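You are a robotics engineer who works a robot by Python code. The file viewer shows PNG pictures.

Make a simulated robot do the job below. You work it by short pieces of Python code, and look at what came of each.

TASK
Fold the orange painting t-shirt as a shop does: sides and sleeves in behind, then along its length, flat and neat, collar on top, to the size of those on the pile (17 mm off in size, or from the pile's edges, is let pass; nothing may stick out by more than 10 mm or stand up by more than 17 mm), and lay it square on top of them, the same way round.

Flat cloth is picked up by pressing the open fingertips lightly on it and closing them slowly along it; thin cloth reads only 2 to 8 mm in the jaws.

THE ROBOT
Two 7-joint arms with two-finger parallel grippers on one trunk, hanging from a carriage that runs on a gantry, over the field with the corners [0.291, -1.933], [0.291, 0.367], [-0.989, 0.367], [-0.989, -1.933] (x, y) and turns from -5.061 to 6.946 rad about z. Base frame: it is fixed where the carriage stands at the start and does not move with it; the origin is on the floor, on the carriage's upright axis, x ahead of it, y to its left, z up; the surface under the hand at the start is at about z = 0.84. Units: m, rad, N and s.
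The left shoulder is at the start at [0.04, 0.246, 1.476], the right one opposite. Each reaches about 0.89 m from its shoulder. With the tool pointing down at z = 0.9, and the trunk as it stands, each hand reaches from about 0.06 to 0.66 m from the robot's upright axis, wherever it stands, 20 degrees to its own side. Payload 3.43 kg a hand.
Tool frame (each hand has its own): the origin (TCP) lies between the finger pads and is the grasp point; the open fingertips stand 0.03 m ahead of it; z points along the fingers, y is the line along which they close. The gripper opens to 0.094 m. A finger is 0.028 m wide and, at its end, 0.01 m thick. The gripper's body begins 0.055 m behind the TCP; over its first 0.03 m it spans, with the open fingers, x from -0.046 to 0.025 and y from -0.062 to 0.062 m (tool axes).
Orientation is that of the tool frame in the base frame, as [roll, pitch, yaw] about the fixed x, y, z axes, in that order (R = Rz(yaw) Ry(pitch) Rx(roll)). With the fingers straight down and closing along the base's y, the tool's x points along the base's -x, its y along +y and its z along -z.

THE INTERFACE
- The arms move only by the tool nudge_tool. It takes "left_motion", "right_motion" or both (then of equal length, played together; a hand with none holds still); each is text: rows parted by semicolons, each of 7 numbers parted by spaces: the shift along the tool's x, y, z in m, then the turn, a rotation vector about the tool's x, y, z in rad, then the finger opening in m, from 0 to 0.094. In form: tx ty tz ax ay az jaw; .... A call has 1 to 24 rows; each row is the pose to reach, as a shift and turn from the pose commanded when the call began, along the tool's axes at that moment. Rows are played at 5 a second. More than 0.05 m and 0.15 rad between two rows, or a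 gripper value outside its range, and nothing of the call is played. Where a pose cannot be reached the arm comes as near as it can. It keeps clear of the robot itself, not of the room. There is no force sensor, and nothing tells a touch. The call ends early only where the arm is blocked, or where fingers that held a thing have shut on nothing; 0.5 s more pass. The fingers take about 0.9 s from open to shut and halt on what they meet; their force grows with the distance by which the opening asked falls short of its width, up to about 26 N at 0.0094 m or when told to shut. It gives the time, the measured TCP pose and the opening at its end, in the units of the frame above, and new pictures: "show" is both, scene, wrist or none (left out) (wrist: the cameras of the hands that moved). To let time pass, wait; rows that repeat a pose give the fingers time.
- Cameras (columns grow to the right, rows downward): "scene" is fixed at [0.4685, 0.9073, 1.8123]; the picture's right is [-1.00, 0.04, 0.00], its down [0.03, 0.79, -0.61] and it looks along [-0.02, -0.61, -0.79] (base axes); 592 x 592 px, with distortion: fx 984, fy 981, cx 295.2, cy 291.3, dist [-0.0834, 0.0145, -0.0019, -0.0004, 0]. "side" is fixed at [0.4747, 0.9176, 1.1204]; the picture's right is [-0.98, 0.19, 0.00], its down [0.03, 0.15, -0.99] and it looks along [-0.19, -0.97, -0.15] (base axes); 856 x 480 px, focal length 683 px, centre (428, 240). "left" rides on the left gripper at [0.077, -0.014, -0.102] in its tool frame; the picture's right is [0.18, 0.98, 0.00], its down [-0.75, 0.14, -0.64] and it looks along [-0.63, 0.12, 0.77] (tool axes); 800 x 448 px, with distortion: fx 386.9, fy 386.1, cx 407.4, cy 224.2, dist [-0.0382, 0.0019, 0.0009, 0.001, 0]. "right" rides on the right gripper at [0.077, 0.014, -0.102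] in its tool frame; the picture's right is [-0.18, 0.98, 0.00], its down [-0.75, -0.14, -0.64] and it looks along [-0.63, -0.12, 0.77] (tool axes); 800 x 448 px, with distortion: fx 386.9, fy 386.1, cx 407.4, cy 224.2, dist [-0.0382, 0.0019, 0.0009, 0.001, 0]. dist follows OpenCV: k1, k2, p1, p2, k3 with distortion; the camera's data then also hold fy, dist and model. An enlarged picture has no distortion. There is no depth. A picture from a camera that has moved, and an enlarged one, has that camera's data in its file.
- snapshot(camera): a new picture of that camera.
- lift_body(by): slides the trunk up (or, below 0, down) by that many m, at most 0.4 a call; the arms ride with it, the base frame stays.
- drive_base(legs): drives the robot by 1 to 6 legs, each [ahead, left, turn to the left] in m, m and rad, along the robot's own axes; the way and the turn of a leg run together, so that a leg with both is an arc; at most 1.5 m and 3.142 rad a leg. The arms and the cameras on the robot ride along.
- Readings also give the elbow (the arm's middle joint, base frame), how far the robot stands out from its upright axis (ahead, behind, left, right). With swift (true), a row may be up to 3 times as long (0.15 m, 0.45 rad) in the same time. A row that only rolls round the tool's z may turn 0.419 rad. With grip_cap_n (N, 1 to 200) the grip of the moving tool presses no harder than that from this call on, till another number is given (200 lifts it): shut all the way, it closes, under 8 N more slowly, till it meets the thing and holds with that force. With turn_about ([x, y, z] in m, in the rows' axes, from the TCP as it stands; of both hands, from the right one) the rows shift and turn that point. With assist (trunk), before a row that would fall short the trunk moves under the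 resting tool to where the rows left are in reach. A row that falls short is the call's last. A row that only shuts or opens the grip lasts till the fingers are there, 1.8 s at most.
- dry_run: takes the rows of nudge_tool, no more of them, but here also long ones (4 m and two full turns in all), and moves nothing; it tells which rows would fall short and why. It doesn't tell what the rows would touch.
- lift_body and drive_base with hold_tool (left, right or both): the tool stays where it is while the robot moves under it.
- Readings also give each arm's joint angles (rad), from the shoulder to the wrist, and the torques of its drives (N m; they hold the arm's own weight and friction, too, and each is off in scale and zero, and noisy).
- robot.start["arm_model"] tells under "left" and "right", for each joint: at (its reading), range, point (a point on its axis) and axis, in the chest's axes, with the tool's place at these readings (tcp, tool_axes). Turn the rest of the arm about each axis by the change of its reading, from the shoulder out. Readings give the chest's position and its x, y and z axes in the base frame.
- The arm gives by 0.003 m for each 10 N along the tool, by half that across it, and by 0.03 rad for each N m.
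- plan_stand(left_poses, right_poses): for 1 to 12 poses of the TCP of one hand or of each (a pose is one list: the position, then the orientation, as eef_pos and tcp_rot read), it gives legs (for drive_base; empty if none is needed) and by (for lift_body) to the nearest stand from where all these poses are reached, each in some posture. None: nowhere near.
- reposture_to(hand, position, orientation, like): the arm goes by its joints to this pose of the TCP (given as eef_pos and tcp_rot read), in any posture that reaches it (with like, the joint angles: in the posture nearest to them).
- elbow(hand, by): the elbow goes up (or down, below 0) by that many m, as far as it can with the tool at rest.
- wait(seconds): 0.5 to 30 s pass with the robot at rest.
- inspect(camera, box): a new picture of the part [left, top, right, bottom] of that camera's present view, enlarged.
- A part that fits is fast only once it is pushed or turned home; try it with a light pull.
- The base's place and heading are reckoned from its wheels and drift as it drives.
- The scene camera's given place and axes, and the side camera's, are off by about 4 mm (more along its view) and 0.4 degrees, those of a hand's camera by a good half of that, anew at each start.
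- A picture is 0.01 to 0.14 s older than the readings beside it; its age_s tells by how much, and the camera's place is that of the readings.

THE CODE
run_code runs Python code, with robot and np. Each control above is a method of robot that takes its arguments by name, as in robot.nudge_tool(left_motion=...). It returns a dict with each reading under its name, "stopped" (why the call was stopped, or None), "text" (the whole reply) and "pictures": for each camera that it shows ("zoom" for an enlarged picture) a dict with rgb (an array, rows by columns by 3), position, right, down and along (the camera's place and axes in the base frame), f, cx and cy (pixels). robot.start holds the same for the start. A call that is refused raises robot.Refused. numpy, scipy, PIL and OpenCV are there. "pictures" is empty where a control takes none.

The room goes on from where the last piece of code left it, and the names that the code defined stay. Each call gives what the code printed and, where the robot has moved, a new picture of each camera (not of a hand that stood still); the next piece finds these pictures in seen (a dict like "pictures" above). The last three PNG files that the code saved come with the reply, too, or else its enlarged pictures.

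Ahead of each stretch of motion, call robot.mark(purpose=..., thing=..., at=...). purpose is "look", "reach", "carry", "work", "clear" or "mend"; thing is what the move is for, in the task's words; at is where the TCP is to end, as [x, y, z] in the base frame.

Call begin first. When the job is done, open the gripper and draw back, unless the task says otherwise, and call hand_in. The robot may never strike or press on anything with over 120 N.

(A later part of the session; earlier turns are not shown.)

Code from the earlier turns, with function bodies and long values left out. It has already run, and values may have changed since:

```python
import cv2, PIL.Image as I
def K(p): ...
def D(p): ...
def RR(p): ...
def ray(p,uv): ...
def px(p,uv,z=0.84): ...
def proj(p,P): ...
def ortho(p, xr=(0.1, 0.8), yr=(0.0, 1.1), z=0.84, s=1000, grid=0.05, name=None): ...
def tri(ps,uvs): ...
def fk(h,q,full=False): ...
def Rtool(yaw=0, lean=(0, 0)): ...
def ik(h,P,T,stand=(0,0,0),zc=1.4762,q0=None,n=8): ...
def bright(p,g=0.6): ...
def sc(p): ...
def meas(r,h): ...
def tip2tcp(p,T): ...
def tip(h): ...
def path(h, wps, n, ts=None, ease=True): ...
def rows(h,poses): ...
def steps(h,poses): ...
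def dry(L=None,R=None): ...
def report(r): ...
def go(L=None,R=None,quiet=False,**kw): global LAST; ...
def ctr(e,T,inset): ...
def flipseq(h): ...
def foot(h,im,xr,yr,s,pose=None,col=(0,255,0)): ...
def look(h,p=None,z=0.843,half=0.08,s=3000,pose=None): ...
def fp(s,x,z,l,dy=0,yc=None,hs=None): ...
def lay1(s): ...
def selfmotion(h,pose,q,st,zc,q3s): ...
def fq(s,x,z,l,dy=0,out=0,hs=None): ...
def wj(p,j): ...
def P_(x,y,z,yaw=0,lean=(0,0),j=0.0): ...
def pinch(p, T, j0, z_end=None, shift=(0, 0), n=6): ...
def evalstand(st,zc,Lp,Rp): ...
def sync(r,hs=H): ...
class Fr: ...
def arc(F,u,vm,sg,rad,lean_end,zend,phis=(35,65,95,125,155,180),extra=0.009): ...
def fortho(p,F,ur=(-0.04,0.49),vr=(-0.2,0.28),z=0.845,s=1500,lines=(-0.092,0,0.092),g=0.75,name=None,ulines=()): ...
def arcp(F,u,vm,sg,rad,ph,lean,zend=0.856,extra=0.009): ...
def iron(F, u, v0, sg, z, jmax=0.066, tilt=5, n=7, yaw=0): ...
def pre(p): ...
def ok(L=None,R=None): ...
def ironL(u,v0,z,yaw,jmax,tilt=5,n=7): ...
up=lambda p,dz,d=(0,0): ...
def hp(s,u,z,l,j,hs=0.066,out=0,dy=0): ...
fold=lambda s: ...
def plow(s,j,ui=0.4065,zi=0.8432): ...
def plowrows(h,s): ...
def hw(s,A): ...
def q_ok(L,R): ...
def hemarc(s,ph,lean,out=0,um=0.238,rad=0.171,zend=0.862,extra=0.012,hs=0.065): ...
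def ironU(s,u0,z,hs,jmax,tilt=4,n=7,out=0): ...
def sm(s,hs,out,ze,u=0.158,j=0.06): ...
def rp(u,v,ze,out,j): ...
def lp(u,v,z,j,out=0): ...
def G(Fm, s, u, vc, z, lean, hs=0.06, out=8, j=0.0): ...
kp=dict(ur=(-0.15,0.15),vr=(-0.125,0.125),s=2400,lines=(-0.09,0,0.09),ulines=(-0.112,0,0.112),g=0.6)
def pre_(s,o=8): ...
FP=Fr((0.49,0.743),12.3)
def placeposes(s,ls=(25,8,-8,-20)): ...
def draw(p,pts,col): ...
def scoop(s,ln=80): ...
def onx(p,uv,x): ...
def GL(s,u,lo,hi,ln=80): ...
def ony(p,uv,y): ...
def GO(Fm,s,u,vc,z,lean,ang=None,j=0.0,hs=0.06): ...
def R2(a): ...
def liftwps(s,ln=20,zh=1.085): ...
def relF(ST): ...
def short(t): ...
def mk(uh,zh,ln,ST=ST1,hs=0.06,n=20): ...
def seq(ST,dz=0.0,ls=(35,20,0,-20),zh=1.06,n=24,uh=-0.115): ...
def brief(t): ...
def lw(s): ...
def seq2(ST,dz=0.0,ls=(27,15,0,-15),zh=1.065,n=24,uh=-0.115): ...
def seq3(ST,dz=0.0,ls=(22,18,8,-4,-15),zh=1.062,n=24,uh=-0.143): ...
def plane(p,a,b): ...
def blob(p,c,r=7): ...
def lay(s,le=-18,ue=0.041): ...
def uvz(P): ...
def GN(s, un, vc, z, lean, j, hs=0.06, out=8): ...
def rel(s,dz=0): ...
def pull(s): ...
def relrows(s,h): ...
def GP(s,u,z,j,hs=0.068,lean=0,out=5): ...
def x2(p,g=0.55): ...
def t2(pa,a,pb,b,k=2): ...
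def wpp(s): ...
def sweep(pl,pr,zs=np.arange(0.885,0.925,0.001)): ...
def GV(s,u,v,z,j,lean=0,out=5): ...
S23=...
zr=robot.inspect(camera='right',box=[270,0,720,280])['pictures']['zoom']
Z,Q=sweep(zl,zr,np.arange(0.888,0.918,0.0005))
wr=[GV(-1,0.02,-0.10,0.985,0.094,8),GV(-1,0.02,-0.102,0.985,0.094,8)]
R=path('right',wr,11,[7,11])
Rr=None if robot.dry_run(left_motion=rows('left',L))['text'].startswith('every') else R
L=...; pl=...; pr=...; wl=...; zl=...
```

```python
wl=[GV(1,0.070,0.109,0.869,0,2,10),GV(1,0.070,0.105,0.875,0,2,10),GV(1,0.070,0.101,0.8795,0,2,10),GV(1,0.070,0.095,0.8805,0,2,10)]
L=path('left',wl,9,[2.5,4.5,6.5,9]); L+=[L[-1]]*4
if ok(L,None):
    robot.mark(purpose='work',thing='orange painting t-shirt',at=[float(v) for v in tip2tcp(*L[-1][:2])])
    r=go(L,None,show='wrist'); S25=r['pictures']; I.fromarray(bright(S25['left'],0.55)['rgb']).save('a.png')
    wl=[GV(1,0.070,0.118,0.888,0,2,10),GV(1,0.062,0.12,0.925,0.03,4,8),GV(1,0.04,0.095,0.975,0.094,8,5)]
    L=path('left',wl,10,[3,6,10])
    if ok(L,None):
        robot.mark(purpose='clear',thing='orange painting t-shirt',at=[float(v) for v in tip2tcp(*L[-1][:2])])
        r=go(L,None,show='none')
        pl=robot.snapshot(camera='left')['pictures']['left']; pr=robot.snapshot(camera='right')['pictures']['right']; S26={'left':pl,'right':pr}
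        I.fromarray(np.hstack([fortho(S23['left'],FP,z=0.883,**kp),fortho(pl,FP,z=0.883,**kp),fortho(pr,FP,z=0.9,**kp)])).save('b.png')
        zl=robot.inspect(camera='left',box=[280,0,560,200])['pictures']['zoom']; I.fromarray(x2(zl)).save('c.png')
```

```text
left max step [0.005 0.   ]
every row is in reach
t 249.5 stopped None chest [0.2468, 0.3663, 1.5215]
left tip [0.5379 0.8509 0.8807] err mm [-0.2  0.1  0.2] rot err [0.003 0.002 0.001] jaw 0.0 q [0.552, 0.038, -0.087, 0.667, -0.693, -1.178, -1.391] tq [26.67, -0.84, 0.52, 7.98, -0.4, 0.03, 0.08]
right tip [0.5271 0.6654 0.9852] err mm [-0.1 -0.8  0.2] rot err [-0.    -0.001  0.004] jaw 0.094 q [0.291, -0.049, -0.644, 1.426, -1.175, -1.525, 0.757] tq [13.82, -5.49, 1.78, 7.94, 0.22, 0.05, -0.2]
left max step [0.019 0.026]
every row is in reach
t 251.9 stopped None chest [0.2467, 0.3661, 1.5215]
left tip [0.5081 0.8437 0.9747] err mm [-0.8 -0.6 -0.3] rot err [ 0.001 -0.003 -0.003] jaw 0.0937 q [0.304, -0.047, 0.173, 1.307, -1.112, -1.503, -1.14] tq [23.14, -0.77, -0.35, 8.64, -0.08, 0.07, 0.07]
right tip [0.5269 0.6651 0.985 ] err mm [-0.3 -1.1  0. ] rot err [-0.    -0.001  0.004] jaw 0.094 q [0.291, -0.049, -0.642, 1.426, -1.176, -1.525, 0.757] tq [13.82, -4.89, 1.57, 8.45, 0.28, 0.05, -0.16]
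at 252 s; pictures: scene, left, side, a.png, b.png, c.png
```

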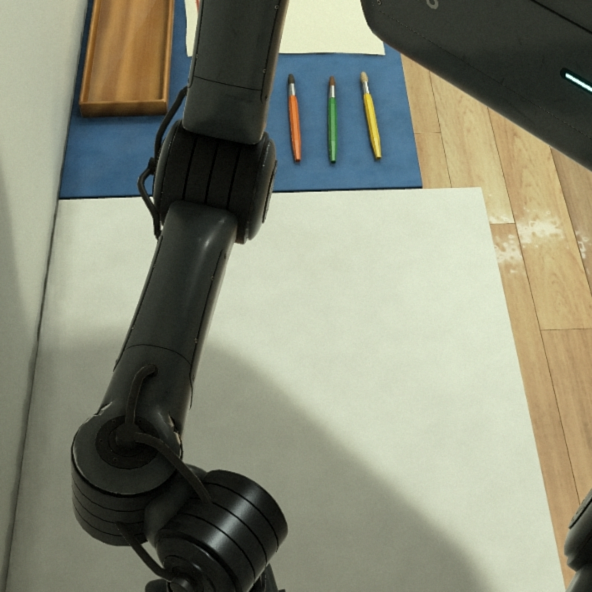

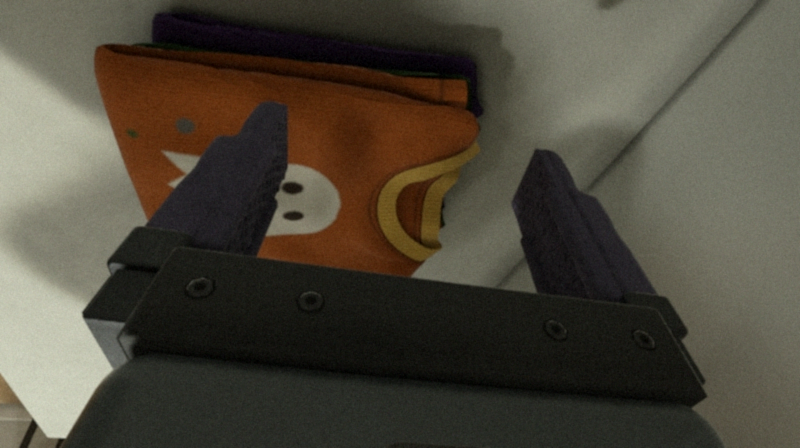

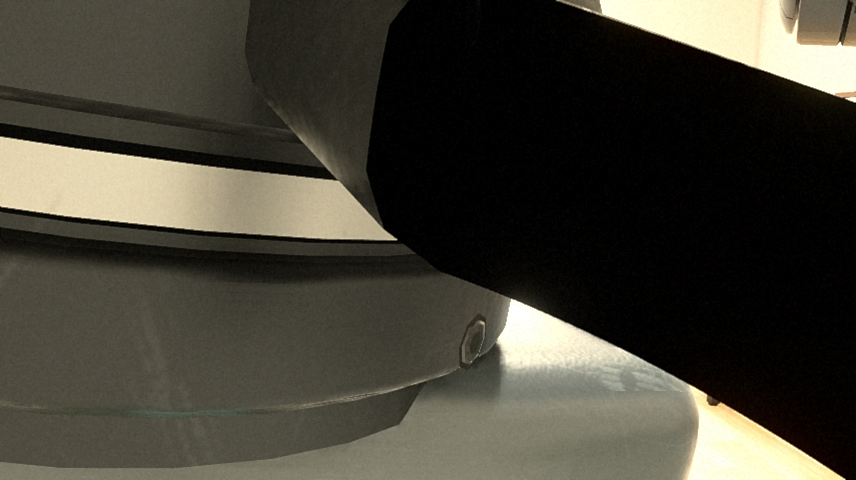

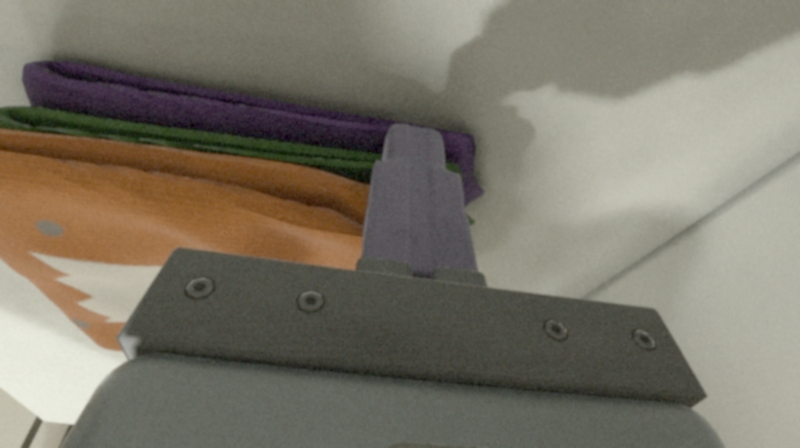

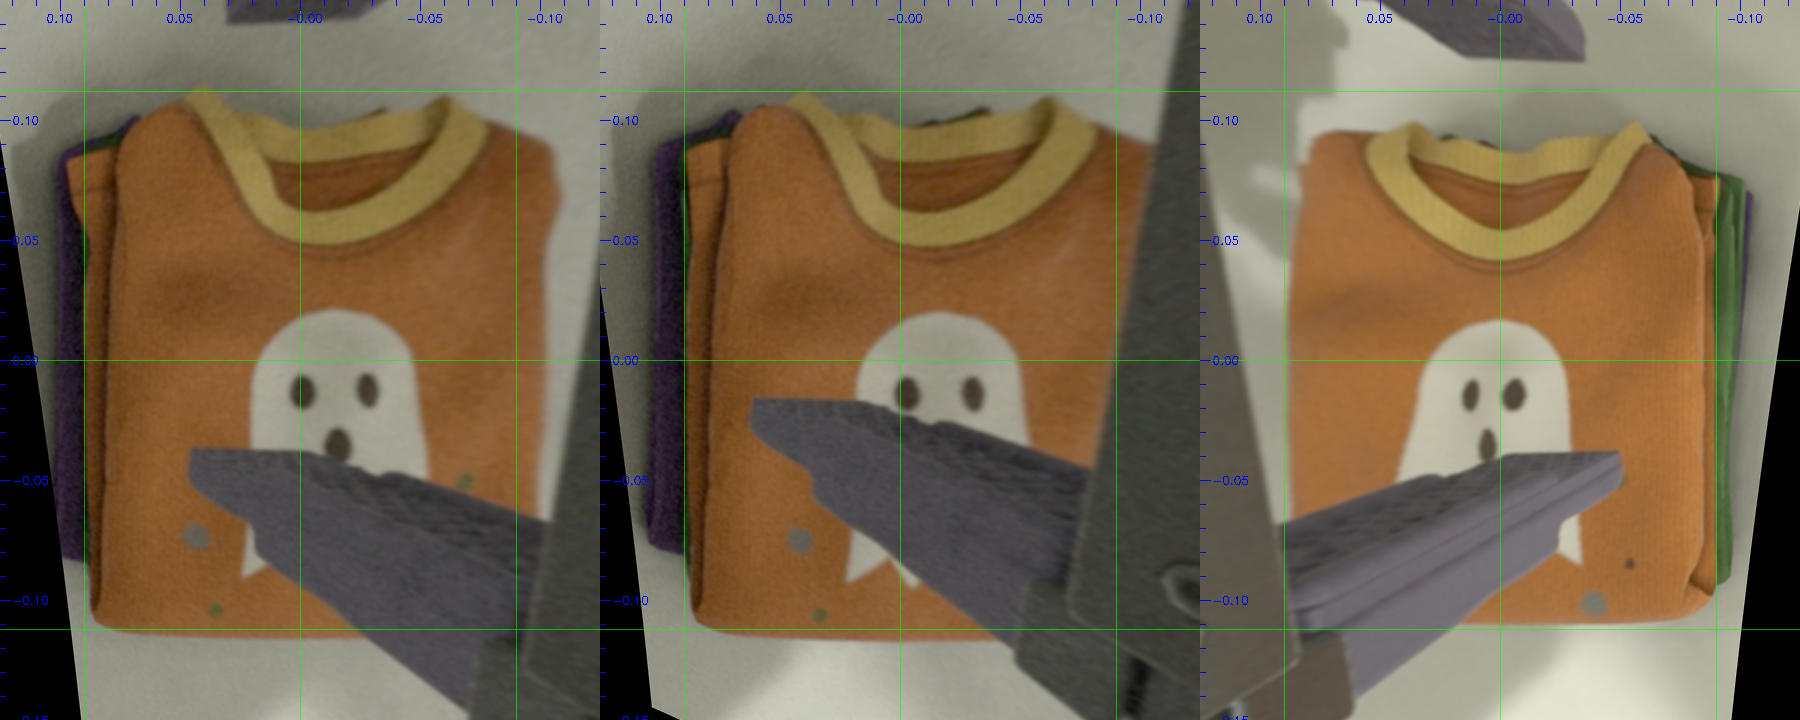

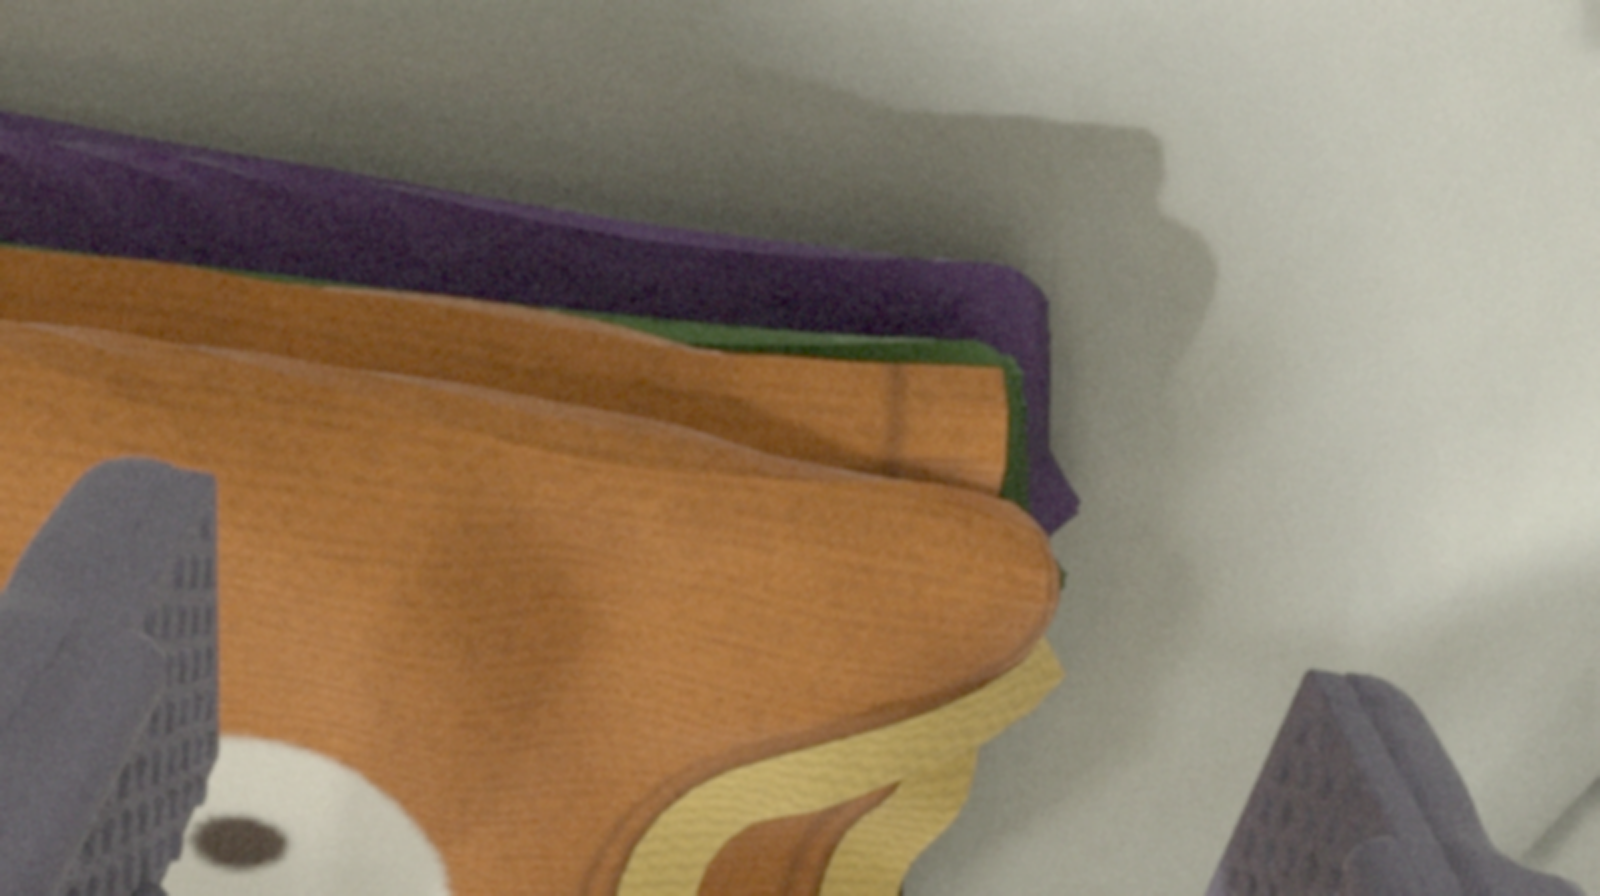

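```python
zl=robot.inspect(camera='left',box=[80,10,530,290])['pictures']['zoom']; zr=robot.inspect(camera='right',box=[270,0,720,280])['pictures']['zoom']
Z,Q=sweep(zl,zr,np.arange(0.892,0.916,0.0005))
print('      ',' '.join('%4.0f'%(v*1000) for v in np.arange(0.06,-0.061,-0.015)))
for u in np.arange(0.0875,-0.03,-0.0125):
    print('%6.3f'%u,' '.join(('%4.0f'%(Z[int((0.12-u)*2000),int((0.1-v)*2000)]*1000) if Q[int((0.12-u)*2000),int((0.1-v)*2000)]>0.55 else '   .') for v in np.arange(0.06,-0.061,-0.015)))
k3=dict(ur=(0.0,0.125),vr=(-0.1,0.1),s=4000,lines=(),g=0.55)
a=fortho(zl,FP,z=0.902,**k3); b=fortho(zr,FP,z=0.902,**k3)
I.fromarray(np.vstack([a,b])).save('a.png'); I.fromarray(x2(zr,0.6)).save('b.png')
```

```text
60   45   30   15    0  -15  -30  -45  -60
 0.087    .    .    .  911    .    .    .    .    .
 0.075    .  907  904  899    .    .  898    .  903
 0.062    .  906    .  899    .  896  898  901  902
 0.050    .  903  902  901    .  896  898  900    .
 0.038    .    .  901  902    .  895  898    .    .
 0.025    .  904  900  898    .  905  903    .    .
 0.013    .    .  900  899    .  904  904    .    .
 0.000    .  901  900  900    .  904  903  903    .
-0.012    .    .    .  900    .  904  902  902    .
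-0.025    .    .    .    .    .    .    .    .    .
at 252 s; pictures: a.png, b.png
```

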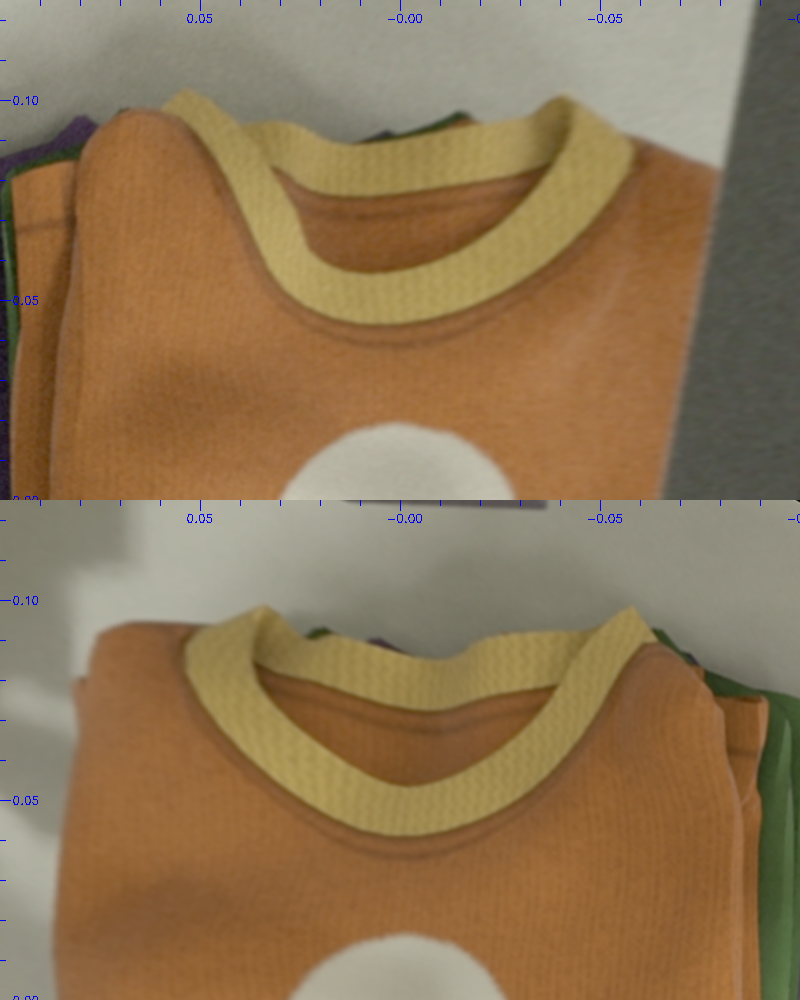

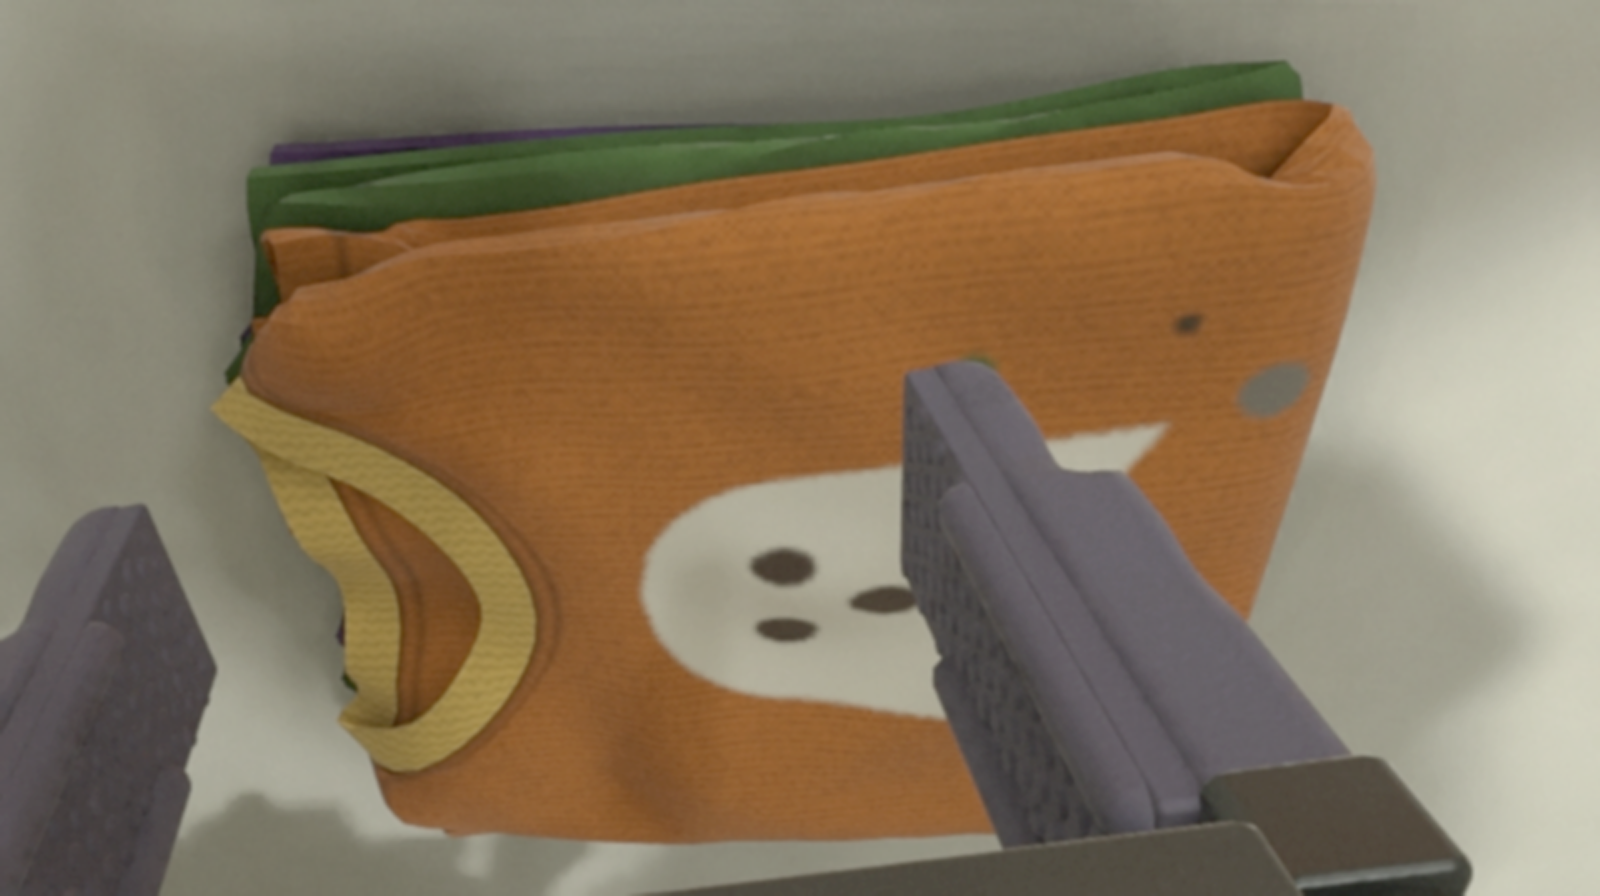

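```python
for tgt in ((-0.15,1.03,26),(-0.13,1.02,26),(-0.11,1.02,22),(-0.09,1.01,20)):
    L=path('left',[GV(1,tgt[0],0.09,tgt[1],0.094,tgt[2],8)],10); R=path('right',[GV(-1,tgt[0],-0.10,tgt[1],0.094,tgt[2],8)],10)
    t=q_ok(L,R); print(tgt,brief(t))
    if t.startswith('every'): break
if ok(L,R):
    robot.mark(purpose='clear',thing='orange painting t-shirt',at=[float(v) for v in (tip2tcp(*L[-1][:2])+tip2tcp(*R[-1][:2]))/2])
    r=go(L,R,show='none'); print(r['left_elbow'],r['right_elbow'])
    pl=robot.snapshot(camera='left')['pictures']['left']; pr=robot.snapshot(camera='right')['pictures']['right']; S27={'left':pl,'right':pr}
    I.fromarray(np.hstack([fortho(pl,FP,z=0.897,**kp),fortho(pr,FP,z=0.897,**kp)])).save('a.png')
```

```text
(-0.15, 1.03, 26) OK
left max step [0.027 0.042]
right max step [0.025 0.042]
every row is in reach
t 256.3 stopped None chest [0.2468, 0.3663, 1.5212]
left tip [0.3246 0.7992 1.03  ] err mm [ 0.3  0.1 -0. ] rot err [ 0.004 -0.     0.002] jaw 0.0937 q [-0.03, 1.239, -0.634, 2.119, -0.658, -0.421, -0.283] tq [11.07, 13.49, 5.21, 5.24, 0.94, 0.21, 0.07]
right tip [0.3643 0.6127 1.03  ] err mm [-0.4 -0.7 -0. ] rot err [ 0.003  0.001 -0.004] jaw 0.094 q [0.204, -0.044, -1.237, 1.702, -1.047, -1.908, 1.169] tq [6.92, -8.67, 1.97, 7.54, 0.3, -0.38, -0.25]
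[-0.082, 0.824, 1.393] [0.47, 0.295, 1.193]
at 256 s; pictures: scene, right, left, side, a.png
```

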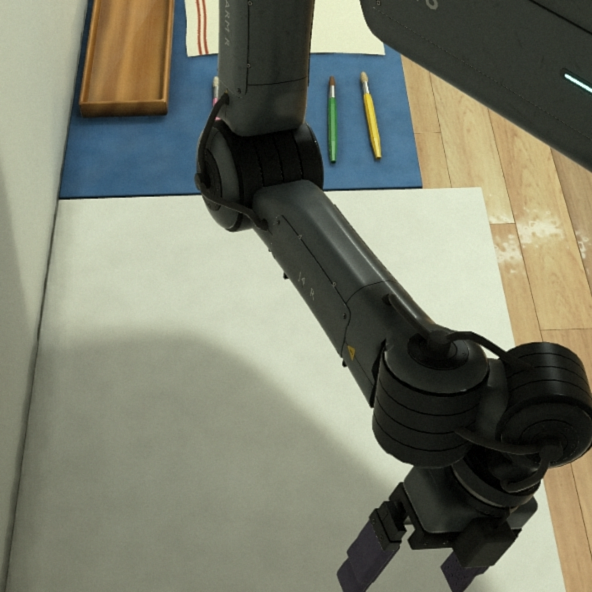

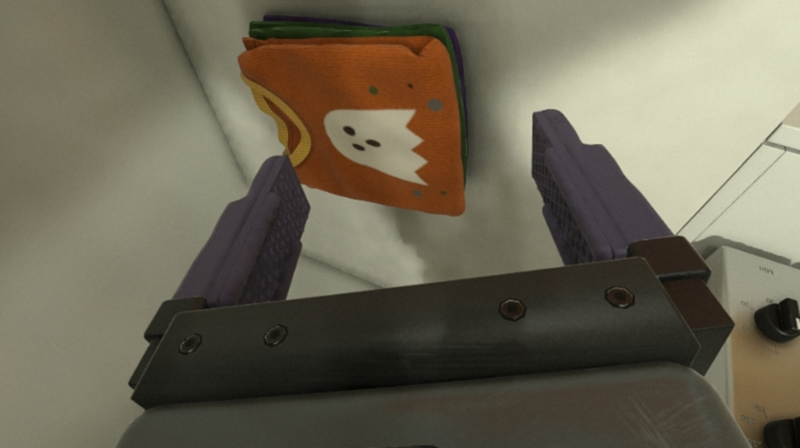

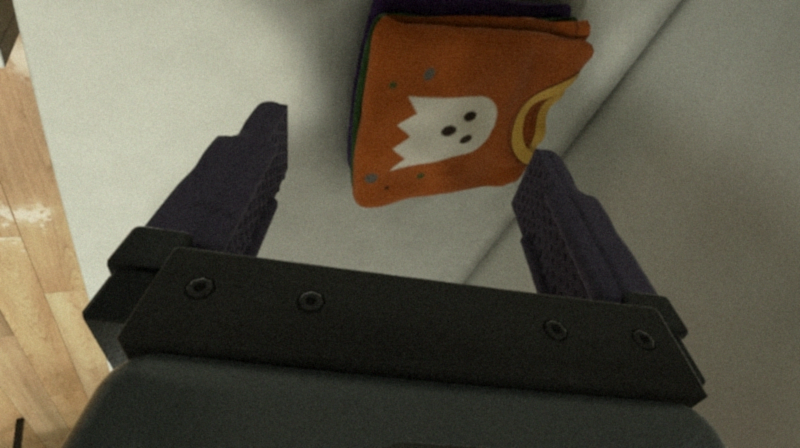

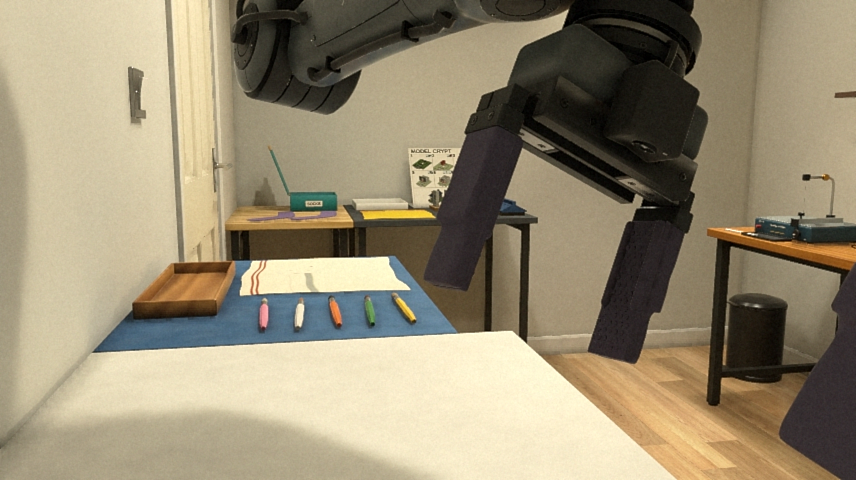

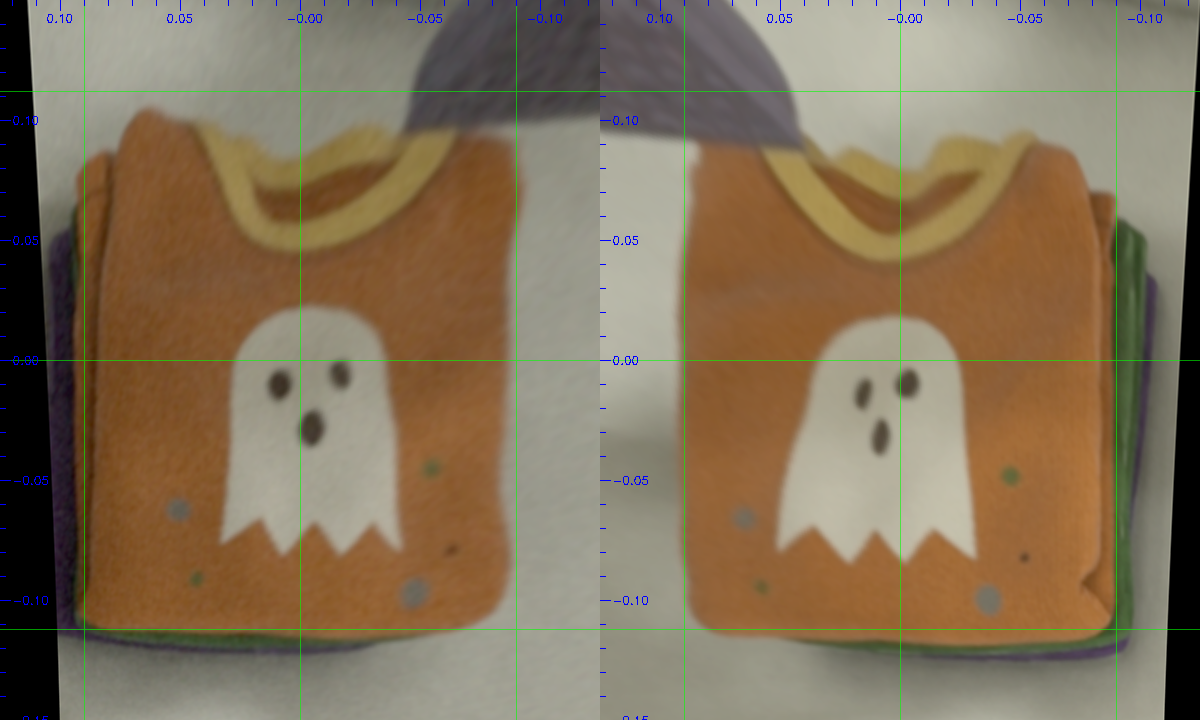

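Request:
hand_in()

```text
Handed in.
```

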